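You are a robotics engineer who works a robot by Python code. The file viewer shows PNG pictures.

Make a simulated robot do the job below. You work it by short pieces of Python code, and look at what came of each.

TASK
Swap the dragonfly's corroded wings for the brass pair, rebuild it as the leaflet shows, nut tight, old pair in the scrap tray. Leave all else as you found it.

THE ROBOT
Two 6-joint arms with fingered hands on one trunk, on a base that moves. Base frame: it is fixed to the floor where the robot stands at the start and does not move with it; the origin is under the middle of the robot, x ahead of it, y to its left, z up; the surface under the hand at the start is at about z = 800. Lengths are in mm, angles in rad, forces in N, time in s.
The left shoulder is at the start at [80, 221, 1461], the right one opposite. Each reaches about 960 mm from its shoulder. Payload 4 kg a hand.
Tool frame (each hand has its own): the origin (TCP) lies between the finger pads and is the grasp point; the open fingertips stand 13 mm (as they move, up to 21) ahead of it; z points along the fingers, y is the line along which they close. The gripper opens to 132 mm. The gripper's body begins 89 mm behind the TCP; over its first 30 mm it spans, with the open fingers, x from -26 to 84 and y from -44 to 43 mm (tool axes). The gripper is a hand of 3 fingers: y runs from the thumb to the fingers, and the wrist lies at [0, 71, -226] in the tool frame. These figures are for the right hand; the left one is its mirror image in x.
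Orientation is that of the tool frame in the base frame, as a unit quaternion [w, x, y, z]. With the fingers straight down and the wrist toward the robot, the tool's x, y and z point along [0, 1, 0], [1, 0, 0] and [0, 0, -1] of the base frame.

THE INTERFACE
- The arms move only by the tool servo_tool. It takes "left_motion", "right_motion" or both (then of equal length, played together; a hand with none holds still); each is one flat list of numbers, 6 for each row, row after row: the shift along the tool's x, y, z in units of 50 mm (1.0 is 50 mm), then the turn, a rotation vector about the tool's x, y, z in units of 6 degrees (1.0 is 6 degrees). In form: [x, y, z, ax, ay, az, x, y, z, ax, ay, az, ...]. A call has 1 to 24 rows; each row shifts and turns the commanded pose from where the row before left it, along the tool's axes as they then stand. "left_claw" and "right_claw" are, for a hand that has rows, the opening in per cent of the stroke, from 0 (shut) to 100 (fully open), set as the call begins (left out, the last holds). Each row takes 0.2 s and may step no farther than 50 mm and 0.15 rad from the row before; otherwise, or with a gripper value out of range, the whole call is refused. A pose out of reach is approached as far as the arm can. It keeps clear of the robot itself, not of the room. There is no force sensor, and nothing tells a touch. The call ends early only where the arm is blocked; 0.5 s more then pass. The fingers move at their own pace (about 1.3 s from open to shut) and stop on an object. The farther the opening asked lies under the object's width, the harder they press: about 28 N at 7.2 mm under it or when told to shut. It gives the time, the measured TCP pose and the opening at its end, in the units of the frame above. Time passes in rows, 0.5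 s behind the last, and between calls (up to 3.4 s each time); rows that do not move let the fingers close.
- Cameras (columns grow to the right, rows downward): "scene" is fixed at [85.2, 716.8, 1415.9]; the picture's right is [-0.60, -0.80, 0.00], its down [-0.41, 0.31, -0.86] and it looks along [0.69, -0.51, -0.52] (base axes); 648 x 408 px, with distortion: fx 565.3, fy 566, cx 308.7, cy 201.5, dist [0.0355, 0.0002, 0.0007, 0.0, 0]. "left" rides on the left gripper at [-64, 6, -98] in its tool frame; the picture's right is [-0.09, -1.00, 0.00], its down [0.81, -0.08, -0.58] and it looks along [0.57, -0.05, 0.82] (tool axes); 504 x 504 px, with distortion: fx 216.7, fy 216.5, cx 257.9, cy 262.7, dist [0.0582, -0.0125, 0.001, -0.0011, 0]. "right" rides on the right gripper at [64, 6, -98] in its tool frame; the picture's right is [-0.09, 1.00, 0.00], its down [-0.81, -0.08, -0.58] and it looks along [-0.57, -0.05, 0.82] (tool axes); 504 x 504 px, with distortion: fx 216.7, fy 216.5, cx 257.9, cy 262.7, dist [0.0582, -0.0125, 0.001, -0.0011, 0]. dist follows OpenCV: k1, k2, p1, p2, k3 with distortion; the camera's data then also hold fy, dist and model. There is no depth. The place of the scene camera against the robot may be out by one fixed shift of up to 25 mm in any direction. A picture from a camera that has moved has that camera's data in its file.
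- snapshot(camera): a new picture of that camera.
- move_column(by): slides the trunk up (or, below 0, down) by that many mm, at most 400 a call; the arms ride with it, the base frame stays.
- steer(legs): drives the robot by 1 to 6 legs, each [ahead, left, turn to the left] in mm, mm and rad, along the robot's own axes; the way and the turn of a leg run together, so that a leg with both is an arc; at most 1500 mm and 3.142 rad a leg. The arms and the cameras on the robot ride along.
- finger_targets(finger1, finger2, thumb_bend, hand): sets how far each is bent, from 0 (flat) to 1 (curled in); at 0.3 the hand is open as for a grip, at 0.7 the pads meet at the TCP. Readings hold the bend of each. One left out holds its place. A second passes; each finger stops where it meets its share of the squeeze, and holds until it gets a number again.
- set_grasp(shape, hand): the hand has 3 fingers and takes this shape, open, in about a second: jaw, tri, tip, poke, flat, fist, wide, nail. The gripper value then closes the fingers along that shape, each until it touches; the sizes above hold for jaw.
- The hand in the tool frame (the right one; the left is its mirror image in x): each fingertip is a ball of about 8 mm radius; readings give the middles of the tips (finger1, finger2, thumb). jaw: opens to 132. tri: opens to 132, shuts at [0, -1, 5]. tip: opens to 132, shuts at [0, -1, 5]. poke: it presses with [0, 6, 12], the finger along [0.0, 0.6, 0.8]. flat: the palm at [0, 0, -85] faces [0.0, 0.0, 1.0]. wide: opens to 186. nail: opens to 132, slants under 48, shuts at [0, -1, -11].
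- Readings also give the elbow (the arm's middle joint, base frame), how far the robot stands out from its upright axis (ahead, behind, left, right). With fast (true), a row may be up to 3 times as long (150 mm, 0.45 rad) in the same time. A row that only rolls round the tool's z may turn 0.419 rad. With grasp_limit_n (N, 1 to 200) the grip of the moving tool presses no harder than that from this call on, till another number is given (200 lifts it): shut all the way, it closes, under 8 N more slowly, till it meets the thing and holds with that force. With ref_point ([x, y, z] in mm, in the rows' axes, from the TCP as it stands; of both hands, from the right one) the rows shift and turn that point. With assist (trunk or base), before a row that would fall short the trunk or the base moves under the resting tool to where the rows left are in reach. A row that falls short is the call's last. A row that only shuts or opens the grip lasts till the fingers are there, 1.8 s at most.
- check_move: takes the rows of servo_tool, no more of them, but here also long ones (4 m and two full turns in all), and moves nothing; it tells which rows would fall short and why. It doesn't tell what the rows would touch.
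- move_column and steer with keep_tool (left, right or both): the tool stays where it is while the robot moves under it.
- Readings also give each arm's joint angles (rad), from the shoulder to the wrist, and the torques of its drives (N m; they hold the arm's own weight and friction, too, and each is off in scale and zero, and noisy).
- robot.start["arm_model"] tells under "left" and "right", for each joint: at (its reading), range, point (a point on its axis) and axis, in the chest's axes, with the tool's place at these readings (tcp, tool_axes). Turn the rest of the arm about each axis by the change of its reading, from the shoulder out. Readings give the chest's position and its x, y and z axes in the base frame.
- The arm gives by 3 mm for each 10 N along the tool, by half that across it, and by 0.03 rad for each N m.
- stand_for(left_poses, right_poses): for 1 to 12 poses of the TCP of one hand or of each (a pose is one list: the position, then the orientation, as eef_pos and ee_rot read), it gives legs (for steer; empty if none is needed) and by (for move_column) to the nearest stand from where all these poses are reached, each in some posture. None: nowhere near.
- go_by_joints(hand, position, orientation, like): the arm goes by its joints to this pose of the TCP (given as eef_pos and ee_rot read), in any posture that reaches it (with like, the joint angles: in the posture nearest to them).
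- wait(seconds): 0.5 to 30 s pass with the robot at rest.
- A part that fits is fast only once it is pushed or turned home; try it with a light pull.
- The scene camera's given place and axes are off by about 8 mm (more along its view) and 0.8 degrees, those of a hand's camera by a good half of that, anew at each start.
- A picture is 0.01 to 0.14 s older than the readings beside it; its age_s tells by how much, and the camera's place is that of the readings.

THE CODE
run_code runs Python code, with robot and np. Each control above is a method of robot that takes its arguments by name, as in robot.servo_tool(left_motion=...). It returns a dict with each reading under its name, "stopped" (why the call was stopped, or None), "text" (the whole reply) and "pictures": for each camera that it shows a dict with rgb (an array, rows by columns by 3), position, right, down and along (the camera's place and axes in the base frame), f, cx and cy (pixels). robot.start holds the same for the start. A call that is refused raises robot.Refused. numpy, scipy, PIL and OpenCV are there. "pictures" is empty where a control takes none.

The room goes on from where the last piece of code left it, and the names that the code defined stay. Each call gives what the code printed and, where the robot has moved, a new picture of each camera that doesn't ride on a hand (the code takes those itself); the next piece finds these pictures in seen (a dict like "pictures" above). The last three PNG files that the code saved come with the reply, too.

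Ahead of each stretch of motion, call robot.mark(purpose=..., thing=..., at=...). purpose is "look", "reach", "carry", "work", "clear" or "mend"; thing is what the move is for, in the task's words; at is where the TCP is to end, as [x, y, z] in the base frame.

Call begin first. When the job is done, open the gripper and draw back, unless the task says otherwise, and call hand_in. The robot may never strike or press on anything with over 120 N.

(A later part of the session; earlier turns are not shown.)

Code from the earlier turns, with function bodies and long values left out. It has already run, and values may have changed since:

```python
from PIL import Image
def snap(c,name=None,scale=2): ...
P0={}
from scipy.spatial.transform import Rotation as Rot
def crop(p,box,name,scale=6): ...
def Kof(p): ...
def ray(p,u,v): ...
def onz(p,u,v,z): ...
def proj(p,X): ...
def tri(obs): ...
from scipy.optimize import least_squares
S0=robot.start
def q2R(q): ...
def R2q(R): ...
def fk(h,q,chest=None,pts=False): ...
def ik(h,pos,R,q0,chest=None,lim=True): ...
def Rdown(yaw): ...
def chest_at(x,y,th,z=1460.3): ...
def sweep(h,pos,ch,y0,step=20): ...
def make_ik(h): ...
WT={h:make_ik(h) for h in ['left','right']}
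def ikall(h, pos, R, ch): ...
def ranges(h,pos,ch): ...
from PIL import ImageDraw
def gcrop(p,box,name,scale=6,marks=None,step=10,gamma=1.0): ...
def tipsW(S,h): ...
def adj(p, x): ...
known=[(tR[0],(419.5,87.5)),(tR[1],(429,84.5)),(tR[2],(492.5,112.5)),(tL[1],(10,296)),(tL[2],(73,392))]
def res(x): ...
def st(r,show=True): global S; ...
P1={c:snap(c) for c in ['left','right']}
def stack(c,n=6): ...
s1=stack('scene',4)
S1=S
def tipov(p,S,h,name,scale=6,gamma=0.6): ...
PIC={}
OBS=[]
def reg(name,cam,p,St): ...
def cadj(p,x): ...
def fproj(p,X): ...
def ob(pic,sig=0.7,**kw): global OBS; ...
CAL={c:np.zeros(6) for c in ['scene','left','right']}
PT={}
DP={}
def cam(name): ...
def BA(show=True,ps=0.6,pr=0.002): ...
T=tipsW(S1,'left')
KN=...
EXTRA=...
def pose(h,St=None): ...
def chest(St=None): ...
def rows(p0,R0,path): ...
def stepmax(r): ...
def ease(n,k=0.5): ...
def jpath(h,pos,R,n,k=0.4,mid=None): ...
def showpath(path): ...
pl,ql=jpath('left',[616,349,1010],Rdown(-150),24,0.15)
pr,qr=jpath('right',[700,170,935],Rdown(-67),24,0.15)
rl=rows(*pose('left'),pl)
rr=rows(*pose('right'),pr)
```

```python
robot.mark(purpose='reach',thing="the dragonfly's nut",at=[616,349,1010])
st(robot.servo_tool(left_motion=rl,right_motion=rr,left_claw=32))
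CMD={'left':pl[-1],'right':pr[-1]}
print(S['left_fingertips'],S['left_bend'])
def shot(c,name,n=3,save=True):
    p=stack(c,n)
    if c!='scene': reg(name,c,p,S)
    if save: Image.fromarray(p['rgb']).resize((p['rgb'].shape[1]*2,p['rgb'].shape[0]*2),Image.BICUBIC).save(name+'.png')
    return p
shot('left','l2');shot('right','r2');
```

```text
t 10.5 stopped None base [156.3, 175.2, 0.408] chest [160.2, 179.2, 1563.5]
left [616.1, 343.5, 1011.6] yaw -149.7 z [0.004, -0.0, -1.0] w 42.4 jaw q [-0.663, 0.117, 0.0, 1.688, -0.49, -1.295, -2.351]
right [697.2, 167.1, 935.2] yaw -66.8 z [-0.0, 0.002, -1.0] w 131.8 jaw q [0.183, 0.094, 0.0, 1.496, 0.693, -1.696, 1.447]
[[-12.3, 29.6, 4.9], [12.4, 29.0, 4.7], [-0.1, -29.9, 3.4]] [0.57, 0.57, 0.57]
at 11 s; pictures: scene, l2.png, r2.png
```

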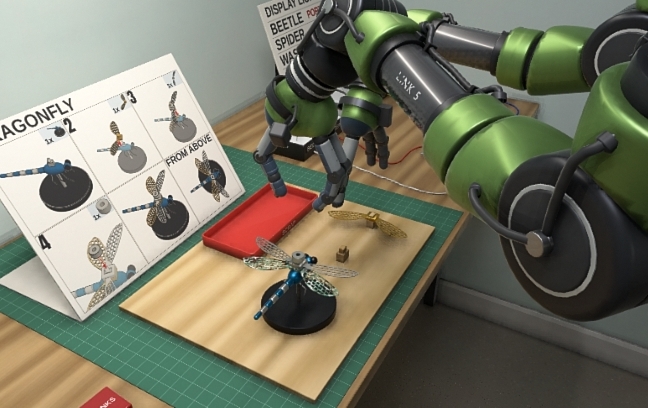

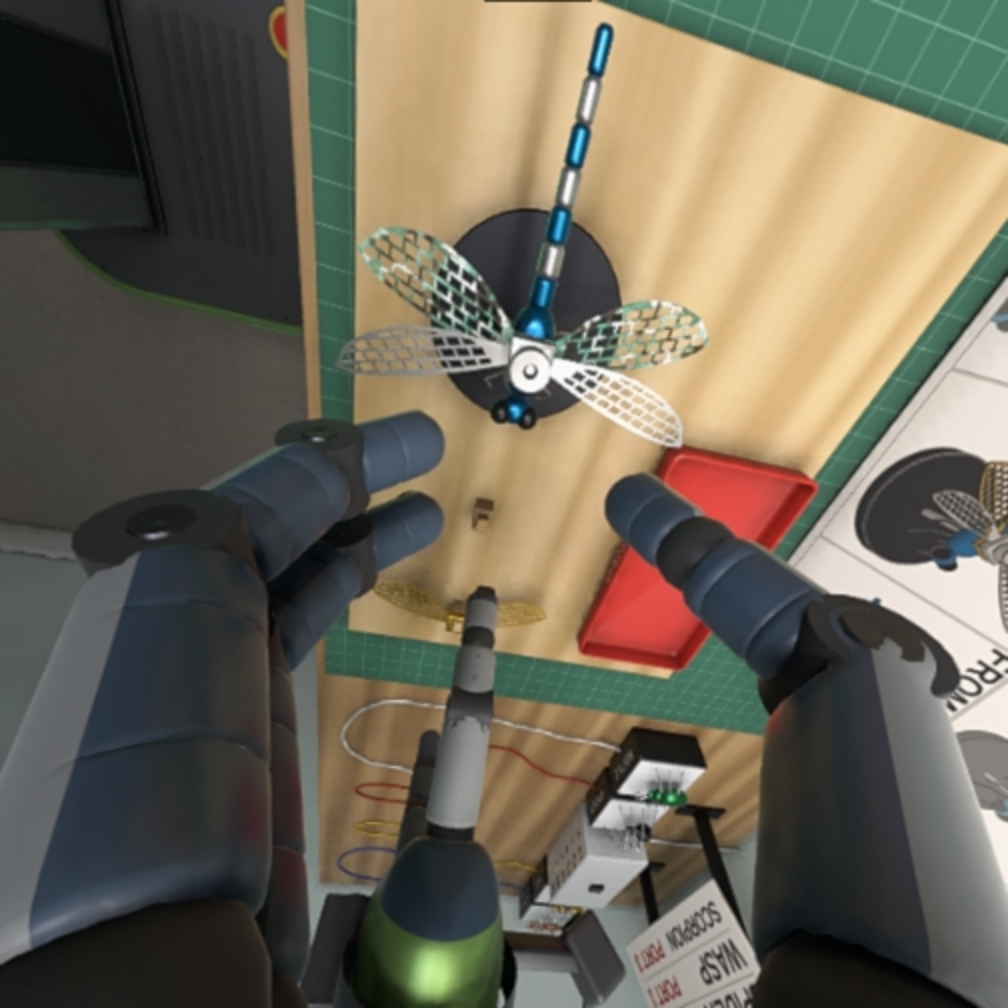

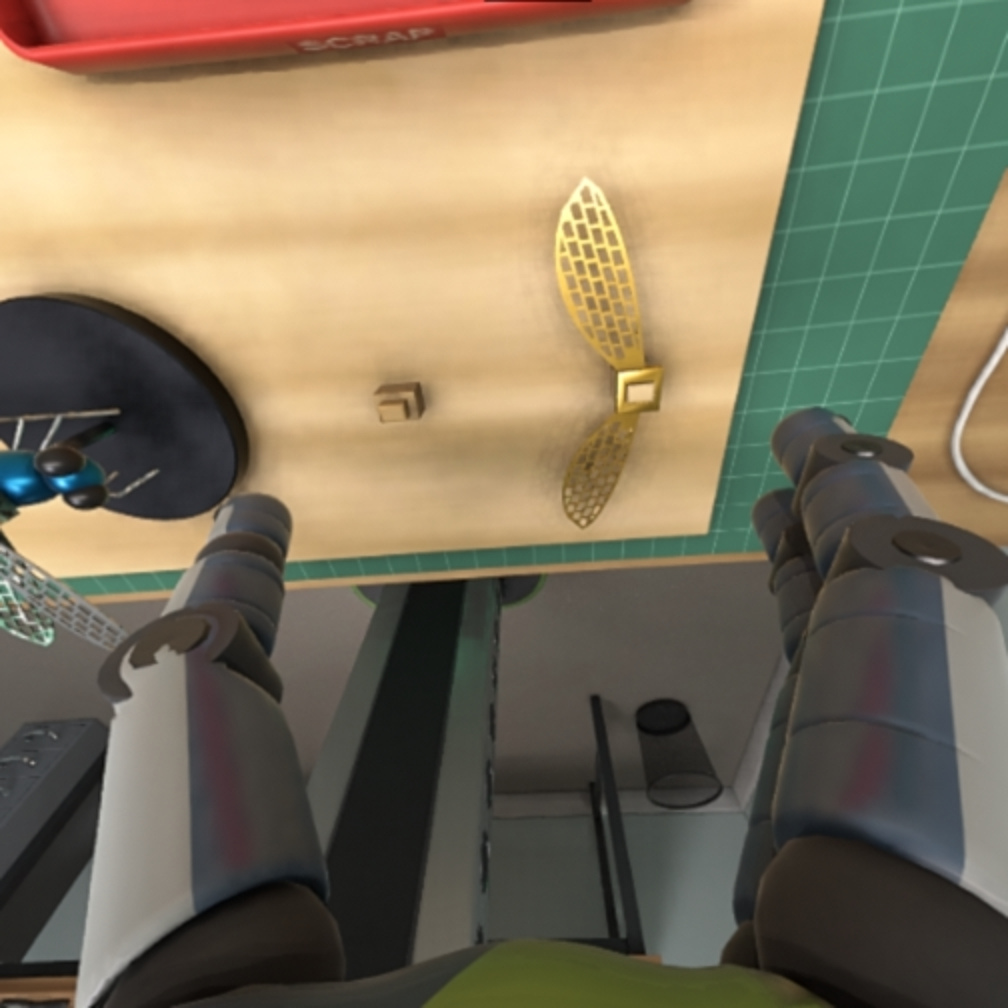

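```python
def pm(name,pts=None):
    c=cam(name);return fproj(c,np.array([PT[k] for k in (pts or PT)]))
gcrop(PIC['l2']['p'],(160,105,365,235),'a',6,pm('l2'))
gcrop(PIC['l2']['p'],(235,150,300,220),'b',14,pm('l2'),step=5)
gcrop(PIC['r2']['p'],(175,160,345,230),'c',8,pm('r2'))
for n in ['l2','r2']: print(n,{k:fproj(cam(n),PT[k])[0].round(1).tolist() for k in PT})
```

```text
l2 {'bF': [273.4, 309.5], 'bN': [186.4, 294.8], 'bc1': [175.0, 315.1], 'bc2': [179.3, -38.5], 'bc3': [523.8, 82.0], 'box1': [513.7, -132.6], 'box2': [458.3, -157.9], 'bpeg': [229.1, 314.0], 'eyeN': [250.1, 207.6], 'hF': [352.5, 174.0], 'hN': [177.7, 126.0], 'leaf': [583.9, 31.5], 'mat': [163.1, 337.2], 'nut': [264.1, 188.1], 'plug': [222.0, 387.6], 'sF': [339.3, 224.1], 'sN': [168.5, 185.1], 'tab': [160.9, 441.3], 'tail': [299.6, 22.2]}
r2 {'bF': [294.0, 90.1], 'bN': [291.9, 265.6], 'bc1': [355.1, 267.4], 'bc2': [13.5, 290.2], 'bc3': [1380.8, 1055.6], 'box1': [-96.3, 156.3], 'box2': [-210.3, 159.6], 'bpeg': [320.6, 197.2], 'eyeN': [41.7, 248.6], 'hF': [-165.0, 129.1], 'hN': [23.3, 324.4], 'leaf': [5193.1, 3609.9], 'mat': [420.2, 275.4], 'nut': [-49.8, 265.4], 'plug': [698.3, 122.4], 'sF': [-124.1, 101.2], 'sN': [75.0, 330.1], 'tab': [424.4, 260.8], 'tail': [-129.4, 251.0]}
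at 11 s; pictures: a.png, b.png, c.png
```

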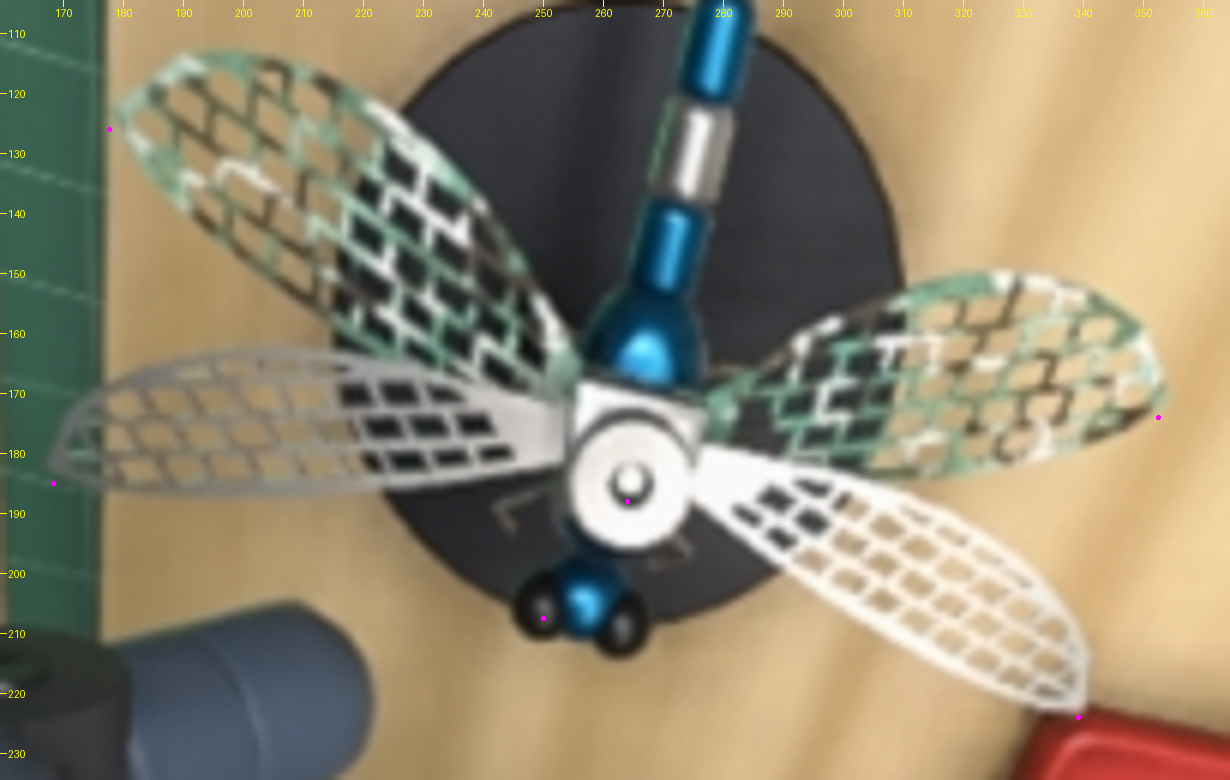

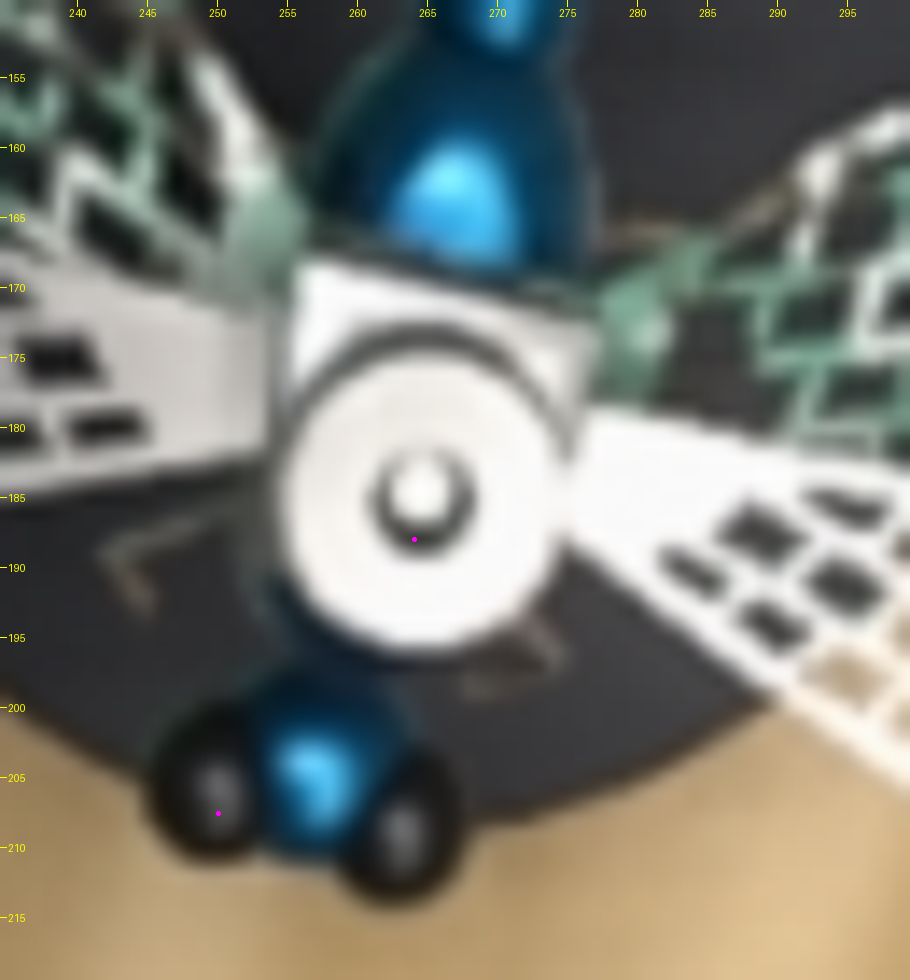

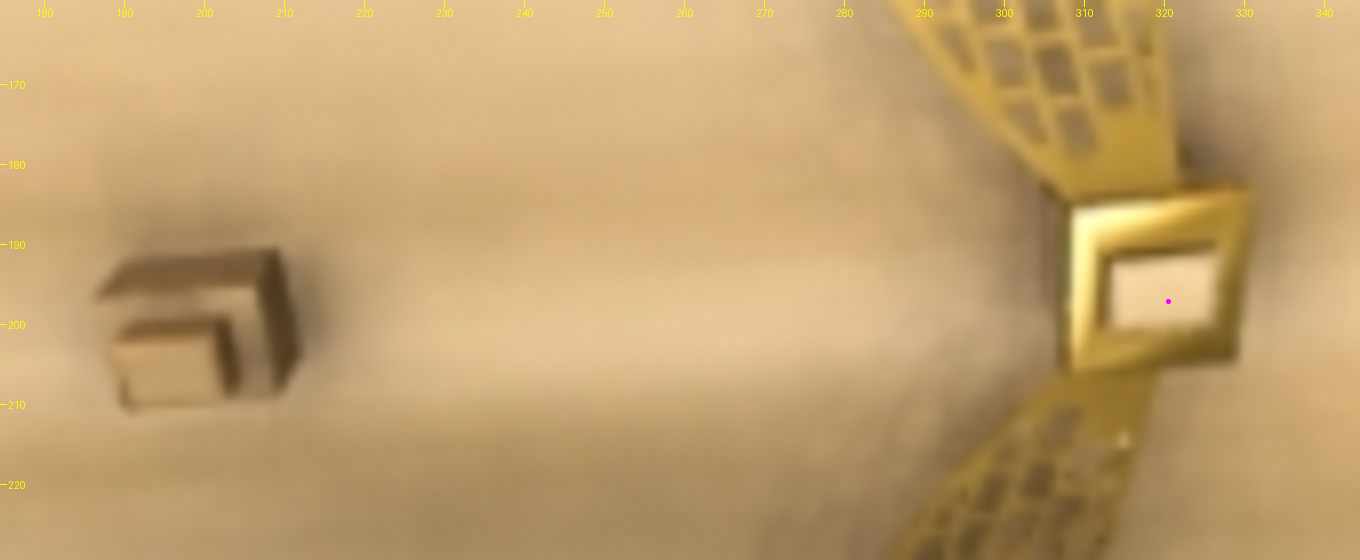

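```python
def tiles(items,name,half=14,scale=10,cols=4,gamma=1.0):
    ims=[]
    for it in items:
        pic,uv=it[0],it[1]
        p=PIC[pic]['p'] if isinstance(pic,str) else pic
        if isinstance(uv,str): lab=uv;uv=fproj(cam(pic),PT[uv])[0];mk=[uv]
        else: lab='';mk=it[2] if len(it)>2 else None
        u,v=int(round(uv[0])),int(round(uv[1]))
        im=gcrop(p,(u-half,v-half,u+half,v+half),None,scale,mk,step=5,gamma=gamma)
        ImageDraw.Draw(im).text((im.width-80,im.height-14),(pic if isinstance(pic,str) else '')+' '+lab,fill=(255,255,255));ims.append(im)
    w=ims[0].width+4;W=Image.new('RGB',(w*cols,w*((len(ims)+cols-1)//cols)))
    for i,im in enumerate(ims): W.paste(im,(w*(i%cols),w*(i//cols)))
    W.save(name+'.png')
tiles([('l2','tail'),('l2','bc1'),('l2',(242,257)),('l2','bN'),('l2','bF'),('l2','mat'),('r2','bF'),('r2','bN'),('r2','bc1'),('r2','eyeN'),('r2','hN'),('r2',(30,230)),('r1',(173,234)),('s',(342,252)),('s',(371,216)),('r1',(186,278))],'a')
s2=shot('scene','s2',save=False);S2=S
mk=np.r_[fproj(cam('s'),tipsW(S,'left')),fproj(cam('s'),tipsW(S,'right'))];print(mk)
gcrop(s2,(255,135,400,220),'b',8,mk)
tipov(cam('l2'),S,'left','c')
```

```text
[[317.7  204.81]
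 [324.29 195.3 ]
 [279.72 190.03]
 [370.27 161.18]
 [382.48 164.56]
 [337.43 201.89]]
at 11 s; pictures: a.png, b.png, c.png
```

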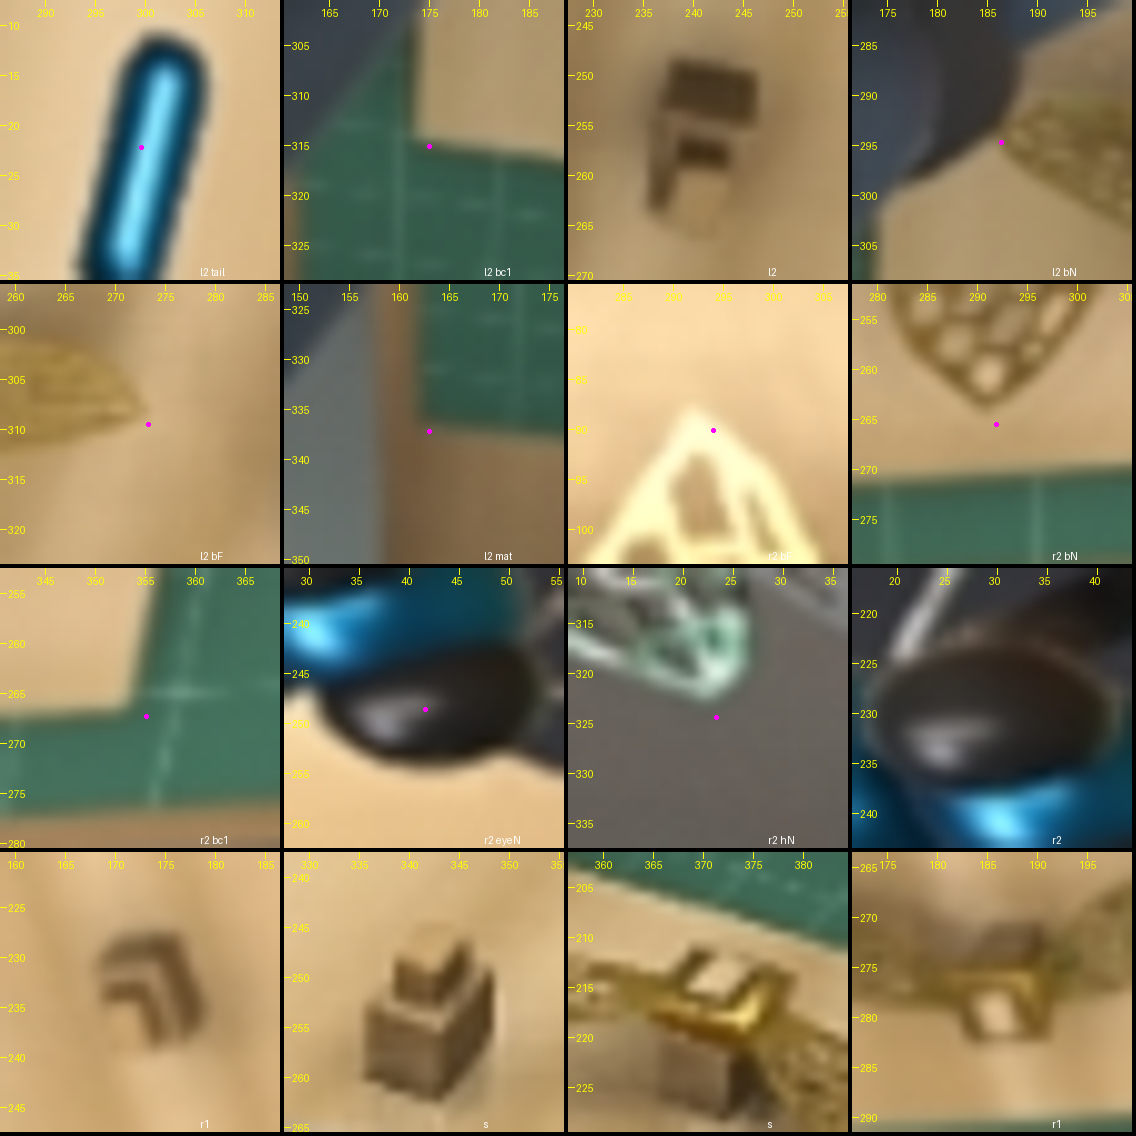

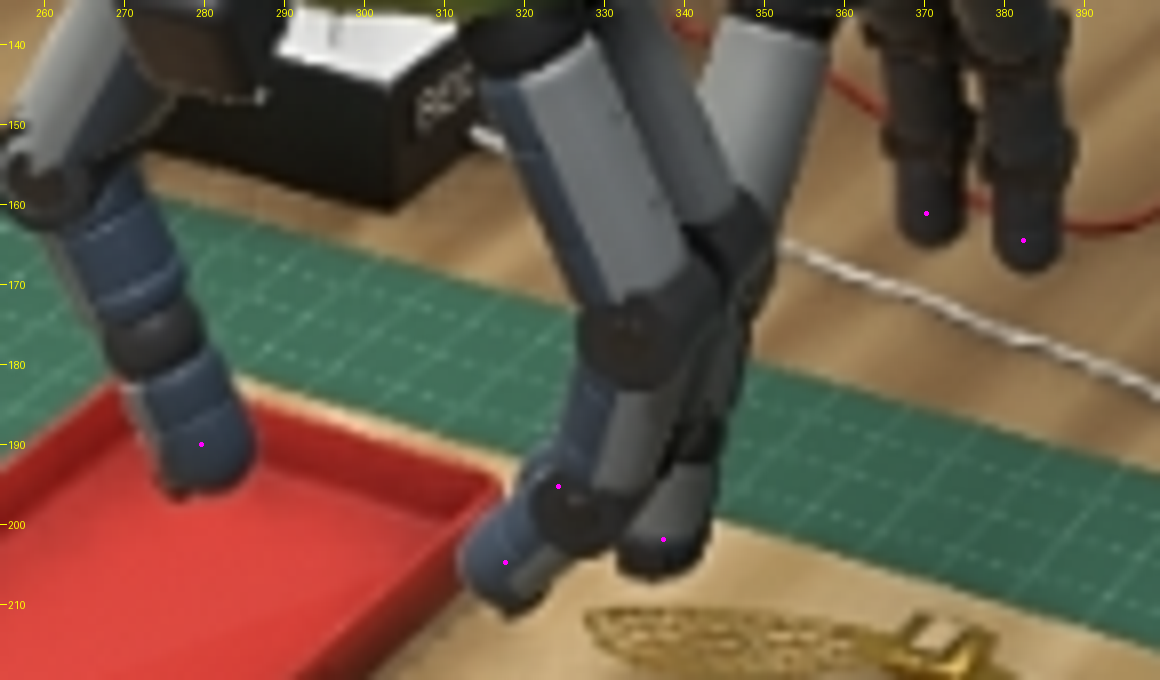

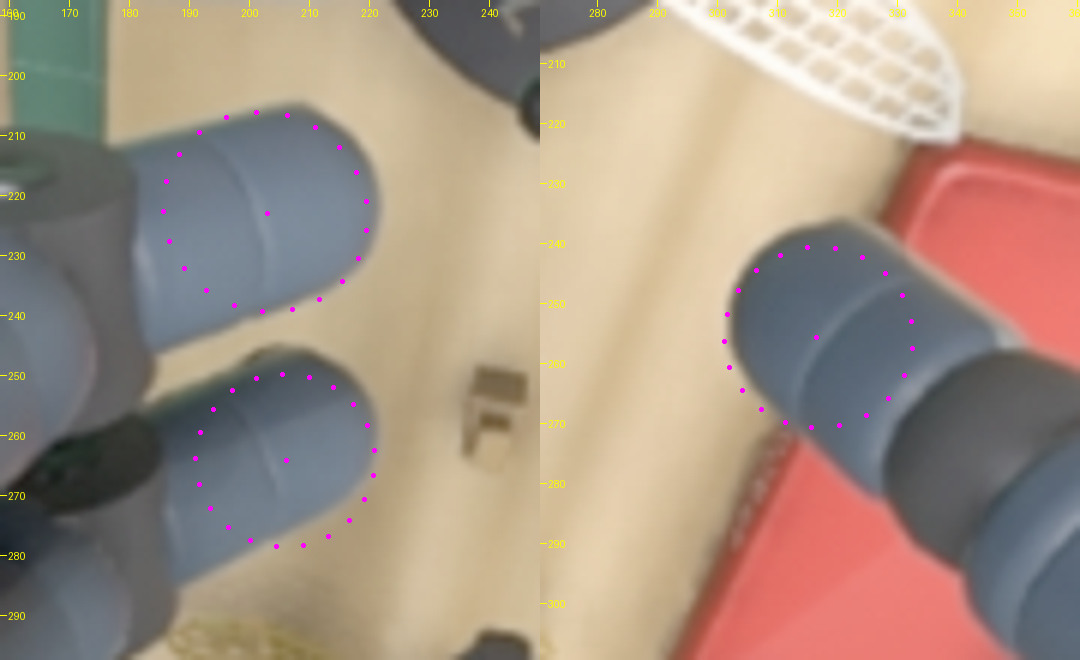

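```python
ob('l2',0.5,tail=(301.9,15.5),bc1=(173.5,314.5),peg=(240.5,262.8),bF=(273.2,308.3,1),mat=(161.8,336.3),nut=(264.6,185.4,0.3),eyeN=(250,205.5),eyeF=(262.8,208.8),hN=(178.3,123.5,1),hF=(353.3,171,1),sN=(167.5,183,1),sF=(340.3,223,1))
ob('r2',0.5,bF=(292,87.5),bN=(291,264),bc1=(353.4,266.6),eyeN=(42.5,247,1),eyeF=(29.5,230,1),hN=(23.3,322.6,1),peg=(195.3,205.8),bpeg=(319.8,195.8))
ob('r1',0.6,peg=(171,237,1),eyeF=(144.5,190.3))
T=tipsW(S,'left');T2=tipsW(S,'right')
KN+=[('s',T[0],np.array([317.3,205.2]),0.8),('s',T[2],np.array([280.3,189.8]),1.),('s',T2[0],np.array([370.8,160.8]),.8),('s',T2[1],np.array([382.9,164.2]),.8),('s',T2[2],np.array([337.3,202]),1.)]
KN+=[('l2',T[0],np.array([204.5,222.5]),1.2),('l2',T[1],np.array([206.5,262]),1.2),('l2',T[2],np.array([318,253.5]),1.8)]
BA();print({k:v for k,v in DP.items()})
```

```text
scene [-8.86 12.22 21.62] [-0.83  0.18  0.29] sd [1.93 2.21 1.41]
left [-1.07  1.48  7.01] [-0.05  0.04 -0.63] sd [0.54 0.48 0.58]
right [-0.84  0.64 -0.74] [ 0.26 -0.05 -0.14] sd [0.72 0.54 0.62]
      bF [775.52 168.73 831.2 ] [0.72 0.79 1.91] s:0.3 r1:0.5 l2:0.3 r2:0.1
      bN [632.2  108.75 830.28] [0.98 0.88 1.42] s:0.4 r0:0.6 r1:0.3 r2:0.1
     bc1 [641.05  25.95 811.63] [0.76 0.97 0.97] s:0.1 r0:0.3 r1:0.4 l2:0.4 r2:0.2
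     bc2 [472.65 430.12 811.65] [1.18 0.93 1.  ] s:1.1 r1:0.4
     bc3 [785.17 560.82 811.63] [1.31 0.85 1.07] s:0.0 r1:0.1
    box1 [640.4  629.66 820.53] [1.88 0.79 2.39] s:0.4 l0:1.4
    box2 [596.44 615.42 820.78] [1.65 0.74 2.35] s:0.2 l0:0.6
    bpeg [713.9  115.89 836.38] [0.7  0.88 1.31] s:0.1 r1:0.3 r2:0.1
    eyeF [634.45 324.02 883.74] [0.66 0.64 0.99] l2:0.2 r2:0.2 r1:0.2
    eyeN [621.33 318.79 884.06] [0.64 0.61 0.89] s:0.4 r1:0.3 l2:0.1 r2:0.5
      hF [678.12 402.92 891.89] [1.05 0.78 1.67] s:0.8 r1:0.9 l2:0.4
      hN [534.22 343.18 893.24] [0.75 0.72 1.09] s:0.2 r1:0.9 l2:0.6 r2:0.1
    leaf [793.76 614.82 804.49] [2.89 0.94 2.55] s:0.4 l0:0.6
     mat [651.37 -65.38 803.3 ] [1.11 1.7  1.62] s:0.1 r0:0.5 l2:0.1
     nut [615.86 350.19 912.82] [0.58 0.56 1.02] s:0.1 r1:0.2 l2:0.0
     peg [669.74 221.54 835.99] [0.67 0.67 0.96] s:0.4 l2:0.2 r2:0.2 r1:0.3
    plug [ 868.59 -178.    805.31] [2.76 3.37 3.03] s:0.1 r0:0.3 r1:0.4
      sF [703.11 362.78 899.16] [1.16 0.91 1.56] s:0.5 r1:0.4 l2:0.3
      sN [546.28 296.81 899.17] [0.83 1.12 1.52] s:0.3 r1:0.2 l2:0.2
     tab [ 888.4  -653.87  801.16] [5.04 9.8  4.62] s:0.0 r0:0.3 r1:0.3
    tail [575.38 446.8  881.05] [0.68 0.54 0.95] s:0.2 r1:0.7 l2:0.3
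known [0.5, 0.5, 0.3, 2.3, 1.8, 0.6, 0.6, 0.5, 0.2, 0.5, 0.8, 2.0, 1.5, 1.8, 0.7, 0.4, 0.3, 0.2, 0.5, 0.7, 1.7, 1.7]
{'r0': array([-0.1 , -0.07, -0.02,  0.  , -0.  , -0.  ]), 'l0': array([-0.23,  0.03, -0.19,  0.  , -0.  , -0.  ]), 'r1': array([ 0.07, -0.36, -0.24,  0.  , -0.  ,  0.  ]), 'l1': array([ 0., -0., -0., -0., -0.,  0.]), 'l2': array([-0.09,  0.33,  0.66, -0.  ,  0.  , -0.  ]), 'r2': array([ 0.22,  0.7 , -0.05, -0.  ,  0.  ,  0.  ])}
at 11 s; pictures: none, as the robot has not moved
```

```python
def yawof(R): return np.degrees(np.arctan2(R[1,1],R[0,1]))
def lpath(p0,R0,p1,R1,n=None,vmax=25,wmax=0.11,k=0.6):
    p1=np.array(p1,float);rv=Rot.from_matrix(R1@R0.T).as_rotvec()
    if n is None: n=max(1,int(np.ceil(max(np.linalg.norm(p1-p0)/vmax,np.linalg.norm(rv)/wmax))))
    return [(p0+(p1-p0)*t,Rot.from_rotvec(rv*t).as_matrix()@R0) for t in ease(n,k)]
def run(h,path,claw=None,show=True,**kw):
    a={h+'_motion':rows(*pose(h),path)}
    if claw is not None: a[h+'_claw']=claw
    r=st(robot.servo_tool(**a,**kw),False)
    p,R=pose(h)
    if show: print('t',r['clock'],r['stopped'],h,p,'err',p-path[-1][0],'rot err',np.degrees(Rot.from_matrix(R@path[-1][1].T).as_rotvec()),'yaw %.1f'%yawof(R),'w',r[h+'_width'],'q',r[h+'_joint angles'],'tips',r[h+'_fingertips'],'tq',r[h+'_joint torques'])
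    return r
def goto(h,p,R,claw=None,n=None,vmax=25,**kw):
    return run(h,lpath(*pose(h),p,R,n,vmax),claw,**kw)
NUT=PT['nut'].copy();R=Rdown(-175)
tgt=NUT-R@np.array([0,2.6,0]);tgt[2]=943
print(ranges('left',[616,350,916],chest()))
robot.mark(purpose='reach',thing="the dragonfly's nut",at=[float(x) for x in tgt])
goto('left',tgt,R,claw=27,n=5)
shot('left','l3')
gcrop(PIC['l3']['p'],(215,160,315,280),'b',9,pm('l3'),step=5)
```

```text
[[-180, -20], [10, 165]]
t 12.1 None left [616.6 349.9 944.2] err [-1.85 -0.52  1.2 ] rot err [ 0.08  0.08 -0.06] yaw -175.1 w 34.5 q [-0.581, 0.072, 0.0, 1.548, -0.206, -0.948, -2.822] tips [[-11.9, 25.6, 4.9], [13.1, 25.7, 5.4], [-0.1, -26.0, 3.9]] tq [1.76, 8.84, 1.07, 5.72, 0.1, 0.26, -0.1]
at 12 s; pictures: scene, l3.png, b.png
```

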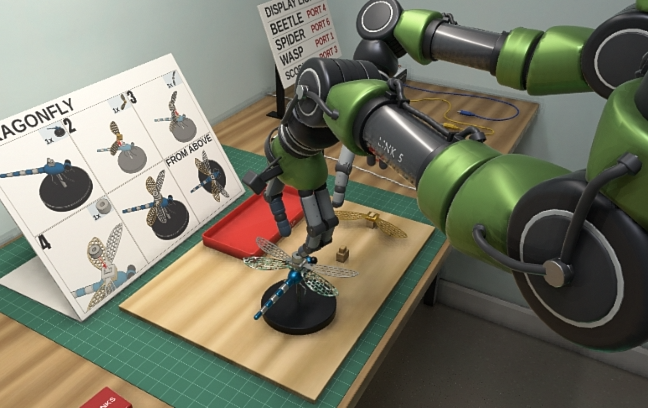

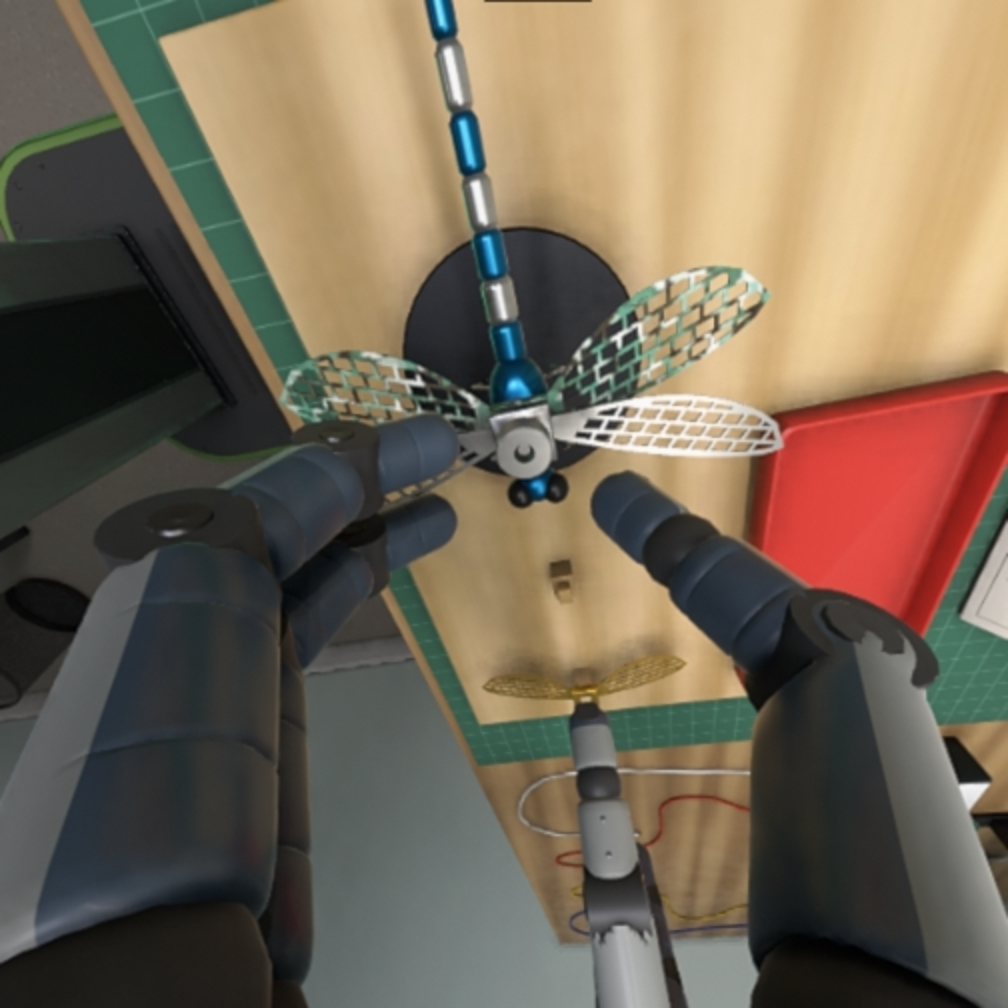

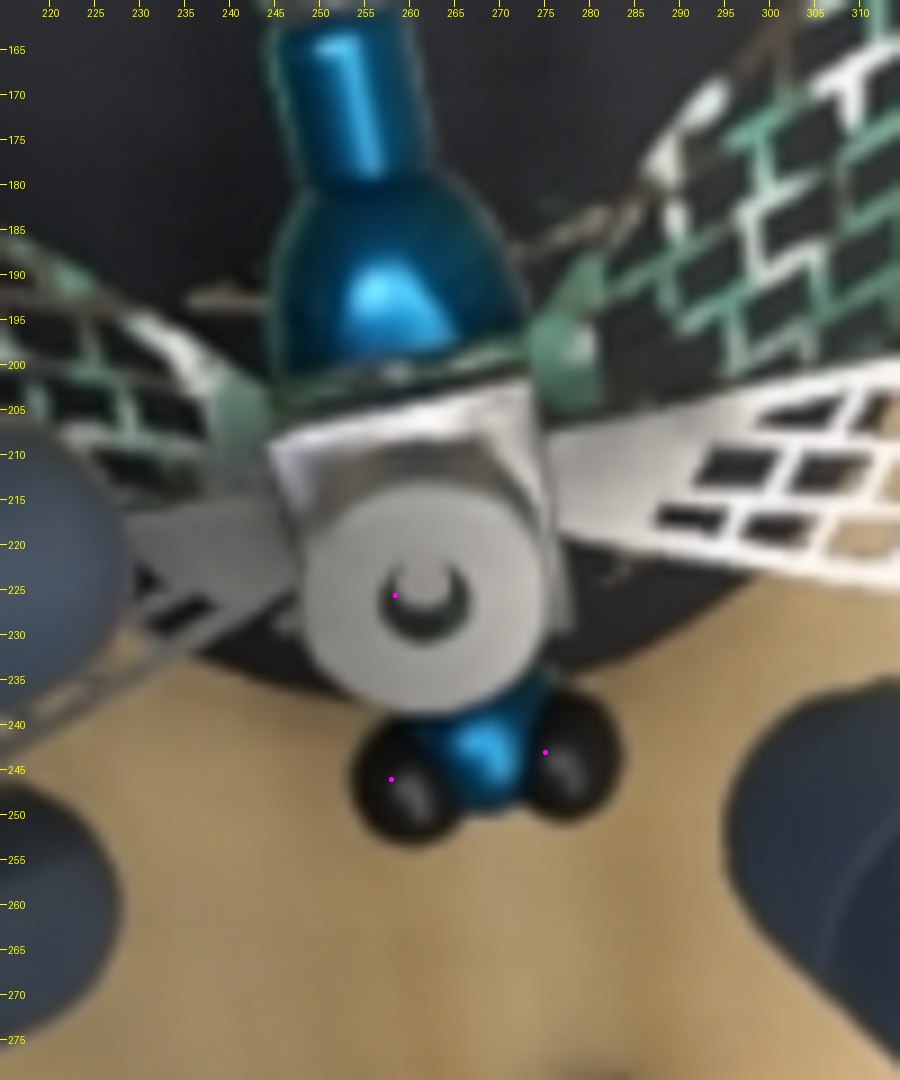

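```python
tiles([('l3',k) for k in ['bc2','bc1','peg','bF','bN','hN','hF','sF','mat','tab']]+[('l3',(244,209)),('l3',(274,202))],'a')
s3=shot('scene','s3',save=False);S3=S
mk=np.r_[fproj(cam('s'),tipsW(S,'left'))];print(mk)
gcrop(s3,(265,205,345,285),'b',12,mk,step=5)
```

```text
[[302.85 250.42]
 [316.69 243.33]
 [284.85 230.03]]
at 12 s; pictures: a.png, b.png
```

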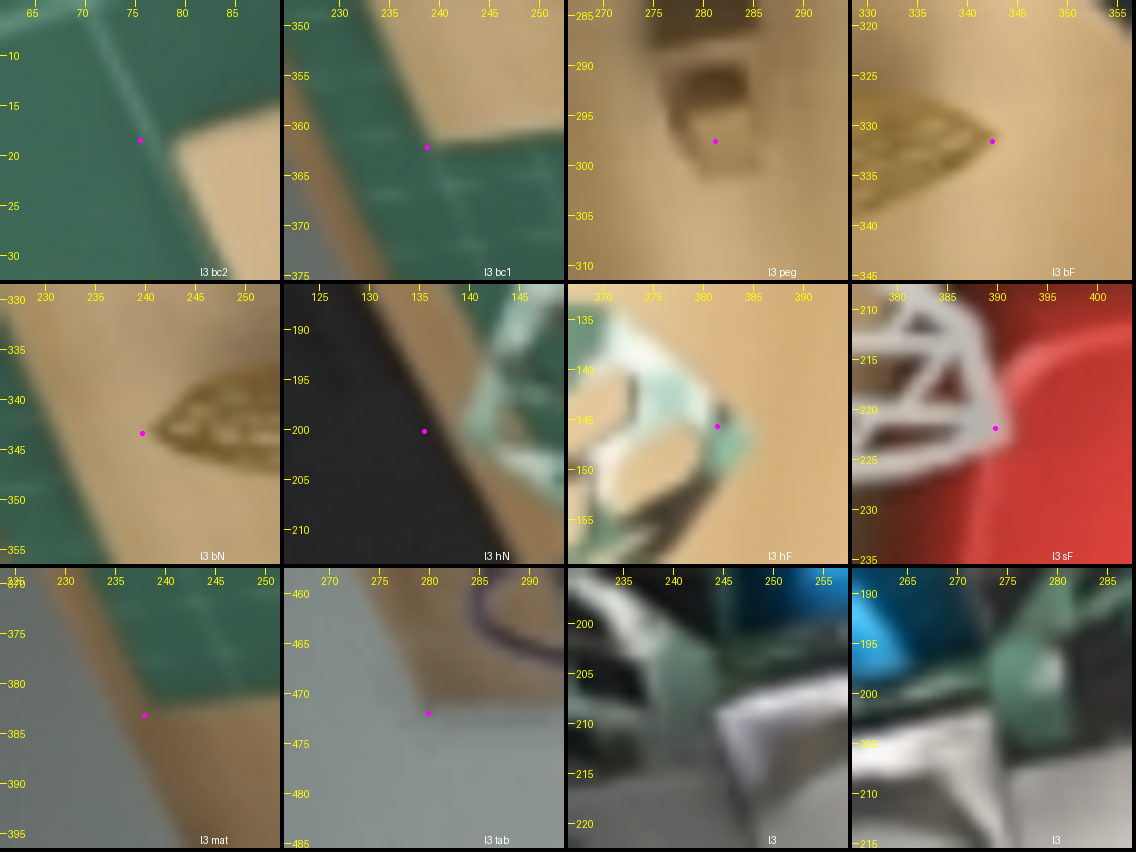

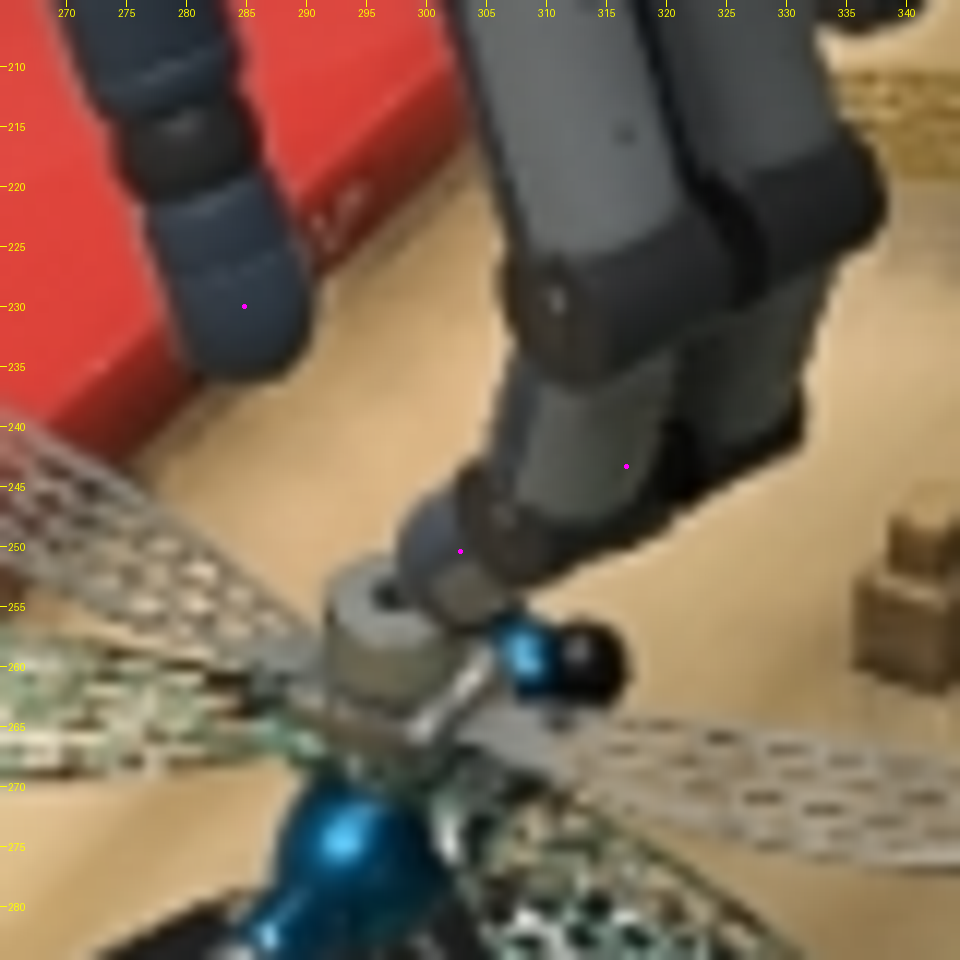

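```python
ob('l3',0.5,bc2=(78.8,18.8),bc1=(239,361.8),peg=(281.8,297.8),bF=(343,331.5),bN=(240.2,343.3),hN=(139,200,1),hF=(385.2,147.3,1),sF=(391.5,222.8,1),mat=(238.3,382.7),tab=(279.6,471.3),nut=(261.6,226.1,0.3),eyeN=(260.2,246.2),eyeF=(277,243.7))
T=tipsW(S,'left');KN+=[('s',T[2],np.array([284.8,230.2]),1.),('s',T[0],np.array([303.4,250.6]),1.)]
KN+=[('l3',T[0],np.array([212,222.7]),1.2),('l3',T[1],np.array([212.3,261]),1.2),('l3',T[2],np.array([310.7,252.5]),1.8)]
BA(ps=1.0);print({k:v[:3] for k,v in DP.items()})
def handpose(name):
    # the hand's pose as the picture shows it
    d=PIC[name];h=d['cam'];p,R=pose(h,d['S']);a=cadj(d['p'],CAL[h]);b=cam(name)
    A=np.stack([a['right'],a['down'],a['along']],1);B=np.stack([b['right'],b['down'],b['along']],1);Q=B@A.T
    return Q@(p-a['position'])+b['position'],Q@R
def intool(name,X):
    p,R=handpose(name);return (np.array(X)-p)@R
print(handpose('l3')[0],intool('l3',PT['nut']))
def circ(c,r,n=24): t=np.linspace(0,2*np.pi,n,endpoint=False);return np.array(c)+r*np.stack([np.cos(t),np.sin(t),0*t],1)
def rect(c,a,b,ang,n=5):
    # a along direction ang (deg), b across
    e1=np.array([np.cos(np.radians(ang)),np.sin(np.radians(ang)),0]);e2=np.array([-e1[1],e1[0],0]);C=[np.array(c)+e1*a/2*i+e2*b/2*j for i,j in [(1,1),(1,-1),(-1,-1),(-1,1)]]
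    return np.array([C[i]+(C[(i+1)%4]-C[i])*t for i in range(4) for t in np.arange(n)/n])
d=(PT['eyeF']+PT['eyeN'])/2-PT['tail'];AX=np.degrees(np.arctan2(d[1],d[0]));print('body axis',AX)
N=PT['nut'];Z=np.array([0,0,1.])
mod=np.r_[circ(N,9),circ(N-10*Z,9),rect(N-10*Z,20,20,AX),rect(N-16*Z,20,20,AX,2),rect(N-22*Z,20,20,AX,1)]
def multi(items,mod,name,half=25,scale=12,gamma=1,c=None):
    ims=[]
    for it in items:
        pic,p=(it,PIC[it]['p']) if isinstance(it,str) else it
        uv=fproj(cam(pic),mod);cc=(uv.mean(0) if c is None else fproj(cam(pic),c)[0]).round().astype(int)
        ims.append(gcrop(p,(cc[0]-half,cc[1]-half,cc[0]+half,cc[1]+half),None,scale,uv,step=5,gamma=gamma))
    w=ims[0].width+4;k=2 if len(ims)>1 else 1;W=Image.new('RGB',(w*k,w*((len(ims)+k-1)//k)))
    for i,im in enumerate(ims): W.paste(im,(w*(i%k),w*(i//k)))
    W.save(name+'.png')
multi(['s','r1','l2','l3'],mod,'a',gamma=0.8)
```

```text
scene [-9.21 12.15 21.87] [-0.83  0.2   0.3 ] sd [1.92 2.09 1.42]
left [-1.65  1.56  6.83] [-0.1   0.15 -0.62] sd [0.46 0.37 0.56]
right [-0.82  0.53 -0.51] [ 0.25 -0.03 -0.11] sd [0.7  0.53 0.64]
      bF [775.69 168.45 831.13] [0.78 0.85 1.28] s:0.3 r1:0.5 l2:0.1 r2:0.0 l3:0.0
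      bN [632.28 108.52 830.22] [0.8  0.95 1.08] s:0.4 r0:0.6 r1:0.2 r2:0.1 l3:0.1
     bc1 [641.15  25.73 811.42] [0.79 1.05 0.95] s:0.1 r0:0.3 r1:0.5 l2:0.3 r2:0.2 l3:0.2
     bc2 [473.23 429.87 811.42] [0.98 0.67 0.97] s:1.1 r1:0.4 l3:0.0
     bc3 [785.71 560.57 811.4 ] [1.32 0.86 1.04] s:0.1 r1:0.2
    box1 [641.07 629.51 820.17] [2.02 0.81 2.45] s:0.4 l0:1.3
    box2 [597.08 615.27 820.42] [1.79 0.76 2.42] s:0.2 l0:0.6
    bpeg [714.03 115.66 836.34] [0.77 0.97 1.32] s:0.1 r1:0.2 r2:0.1
    eyeF [634.83 323.66 883.8 ] [0.64 0.62 0.93] l2:0.1 r2:0.2 r1:0.4 l3:0.1
    eyeN [621.79 318.57 883.88] [0.62 0.61 0.87] s:0.4 r1:0.3 l2:0.1 r2:0.6 l3:0.1
      hF [678.88 402.64 892.07] [1.02 0.62 1.61] s:0.8 r1:0.8 l2:0.7 l3:0.4
      hN [534.7  343.05 892.94] [0.72 0.68 1.04] s:0.3 r1:0.9 l2:0.7 r2:0.3 l3:0.3
    leaf [794.41 614.69 804.16] [2.86 0.95 2.5 ] s:0.5 l0:0.7
     mat [651.74 -65.69 802.84] [1.05 1.72 1.47] s:0.1 r0:0.3 l2:0.1 l3:0.1
     nut [616.39 349.86 912.49] [0.59 0.58 0.95] s:0.1 r1:0.1 l2:0.1 l3:0.1
     peg [669.9  221.29 836.01] [0.68 0.72 0.91] s:0.3 l2:0.3 r2:0.3 r1:0.2 l3:0.3
    plug [ 868.76 -178.35  805.17] [2.8  3.43 3.01] s:0.1 r0:0.2 r1:0.5
      sF [703.5  362.36 898.94] [1.13 0.78 1.45] s:0.6 r1:0.3 l2:0.4 l3:0.2
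      sN [546.71 296.55 898.92] [0.86 1.12 1.5 ] s:0.3 r1:0.3 l2:0.2
     tab [ 888.99 -655.63  800.42] [3.6  7.35 3.16] s:0.1 r0:0.3 r1:0.3 l3:0.1
    tail [575.87 446.54 880.74] [0.7  0.56 0.95] s:0.2 r1:0.6 l2:0.2
known [0.5, 0.5, 0.3, 2.5, 1.5, 0.5, 0.5, 0.4, 0.1, 0.4, 0.3, 2.1, 2.2, 2.2, 0.7, 0.4, 0.3, 0.2, 0.5, 0.7, 1.7, 1.5, 0.1, 0.5, 1.7, 2.7, 1.6]
{'r0': array([-0.21, -0.08,  0.  ]), 'l0': array([-0.62, -0.08, -0.67]), 'r1': array([ 0.19, -0.39, -0.24]), 'l1': array([-0.,  0.,  0.]), 'l2': array([0.3 , 0.52, 1.28]), 'r2': array([ 0.39,  0.87, -0.25]), 'l3': array([-1.19, -0.23, -0.1 ])}
[615.45 349.89 944.18] [ 0.15 -0.98 31.69]
body axis -67.30908653730478
at 12 s; pictures: a.png
```

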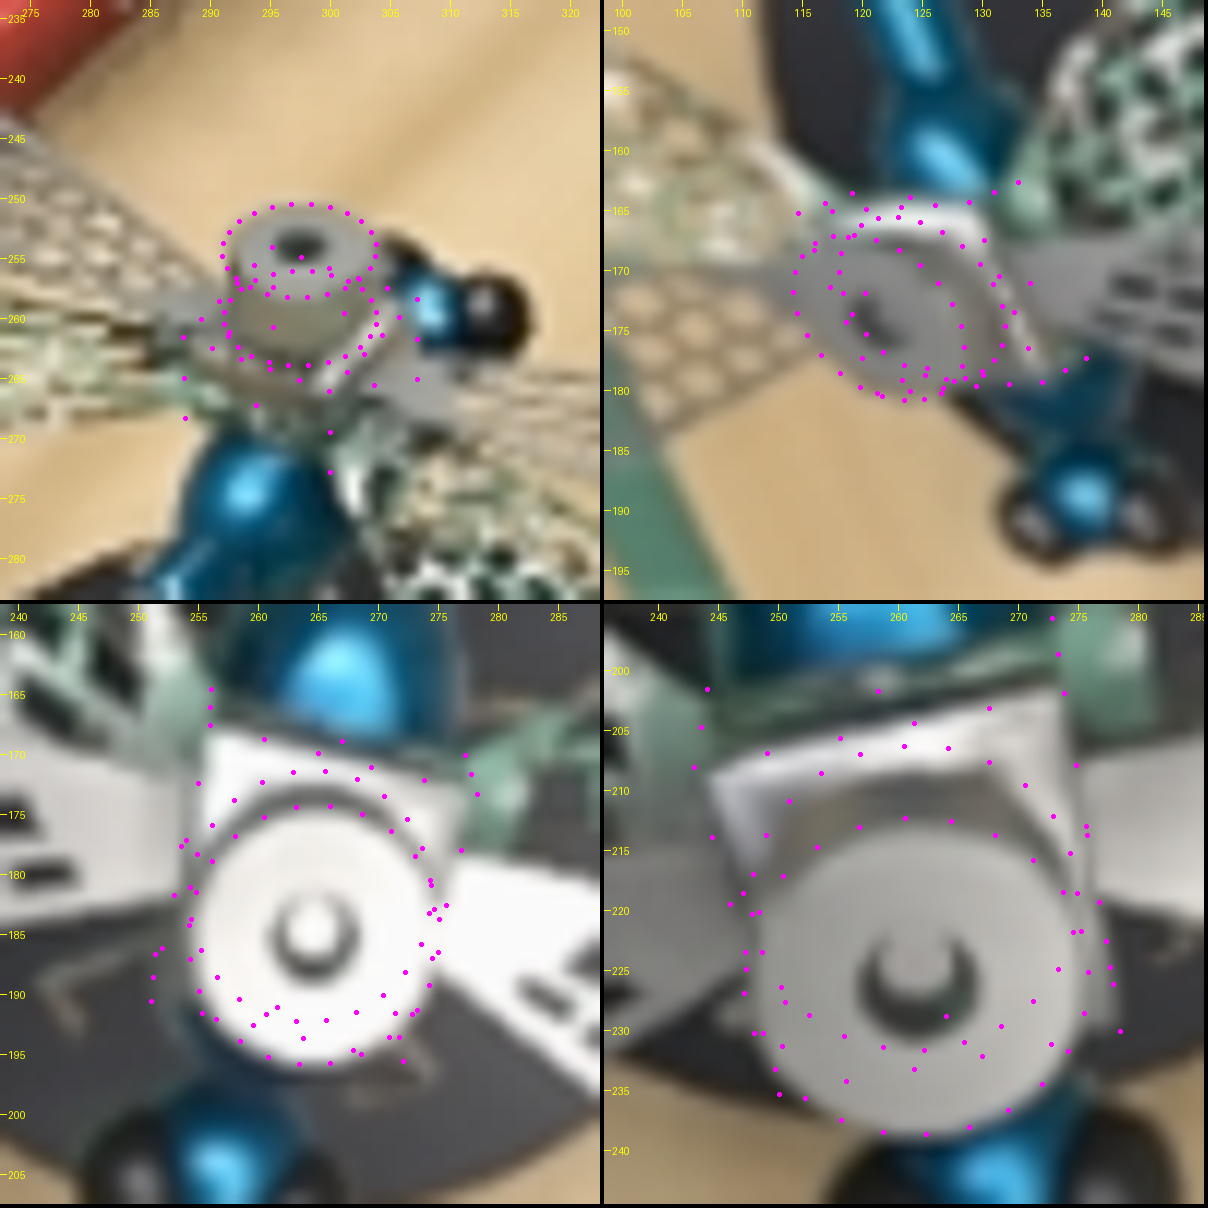

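```python
def rel(h,d,rot=(0,0,0),n=3,claw=None,hold=0,k=0.6,**kw):
    p,R=pose(h);path=lpath(p,R,p+R@np.array(d,float),R@Rot.from_rotvec(np.radians(rot)).as_matrix(),n,k=k)
    return run(h,path+[path[-1]]*hold,claw,**kw)
robot.mark(purpose='reach',thing="the dragonfly's nut",at=[619,350,915])
rel('left',[0,-3.6,28.8],n=4,claw=20)
shot('left','l4')
N=PT['nut']
mod=np.r_[circ(N,8.5),circ(N-9*Z,8.5),rect(N-9*Z,20,18.5,AX)]
s4=shot('scene','s4',save=False)
multi(['l4',('s',s4)],mod,'b',half=40,scale=8,gamma=0.8)
```

```text
t 13.3 None left [619.3 351.9 915.3] err [-0.84  1.65 -0.1 ] rot err [0. 0. 0.] yaw -175.1 w 24.7 q [-0.578, 0.089, 0.0, 1.442, -0.218, -0.859, -2.801] tips [[-12.2, 21.1, 5.4], [12.3, 20.8, 5.3], [0.1, -22.3, 4.1]] tq [1.66, 9.64, 1.94, 5.67, 0.06, 0.33, -0.04]
at 13 s; pictures: scene, l4.png, b.png
```

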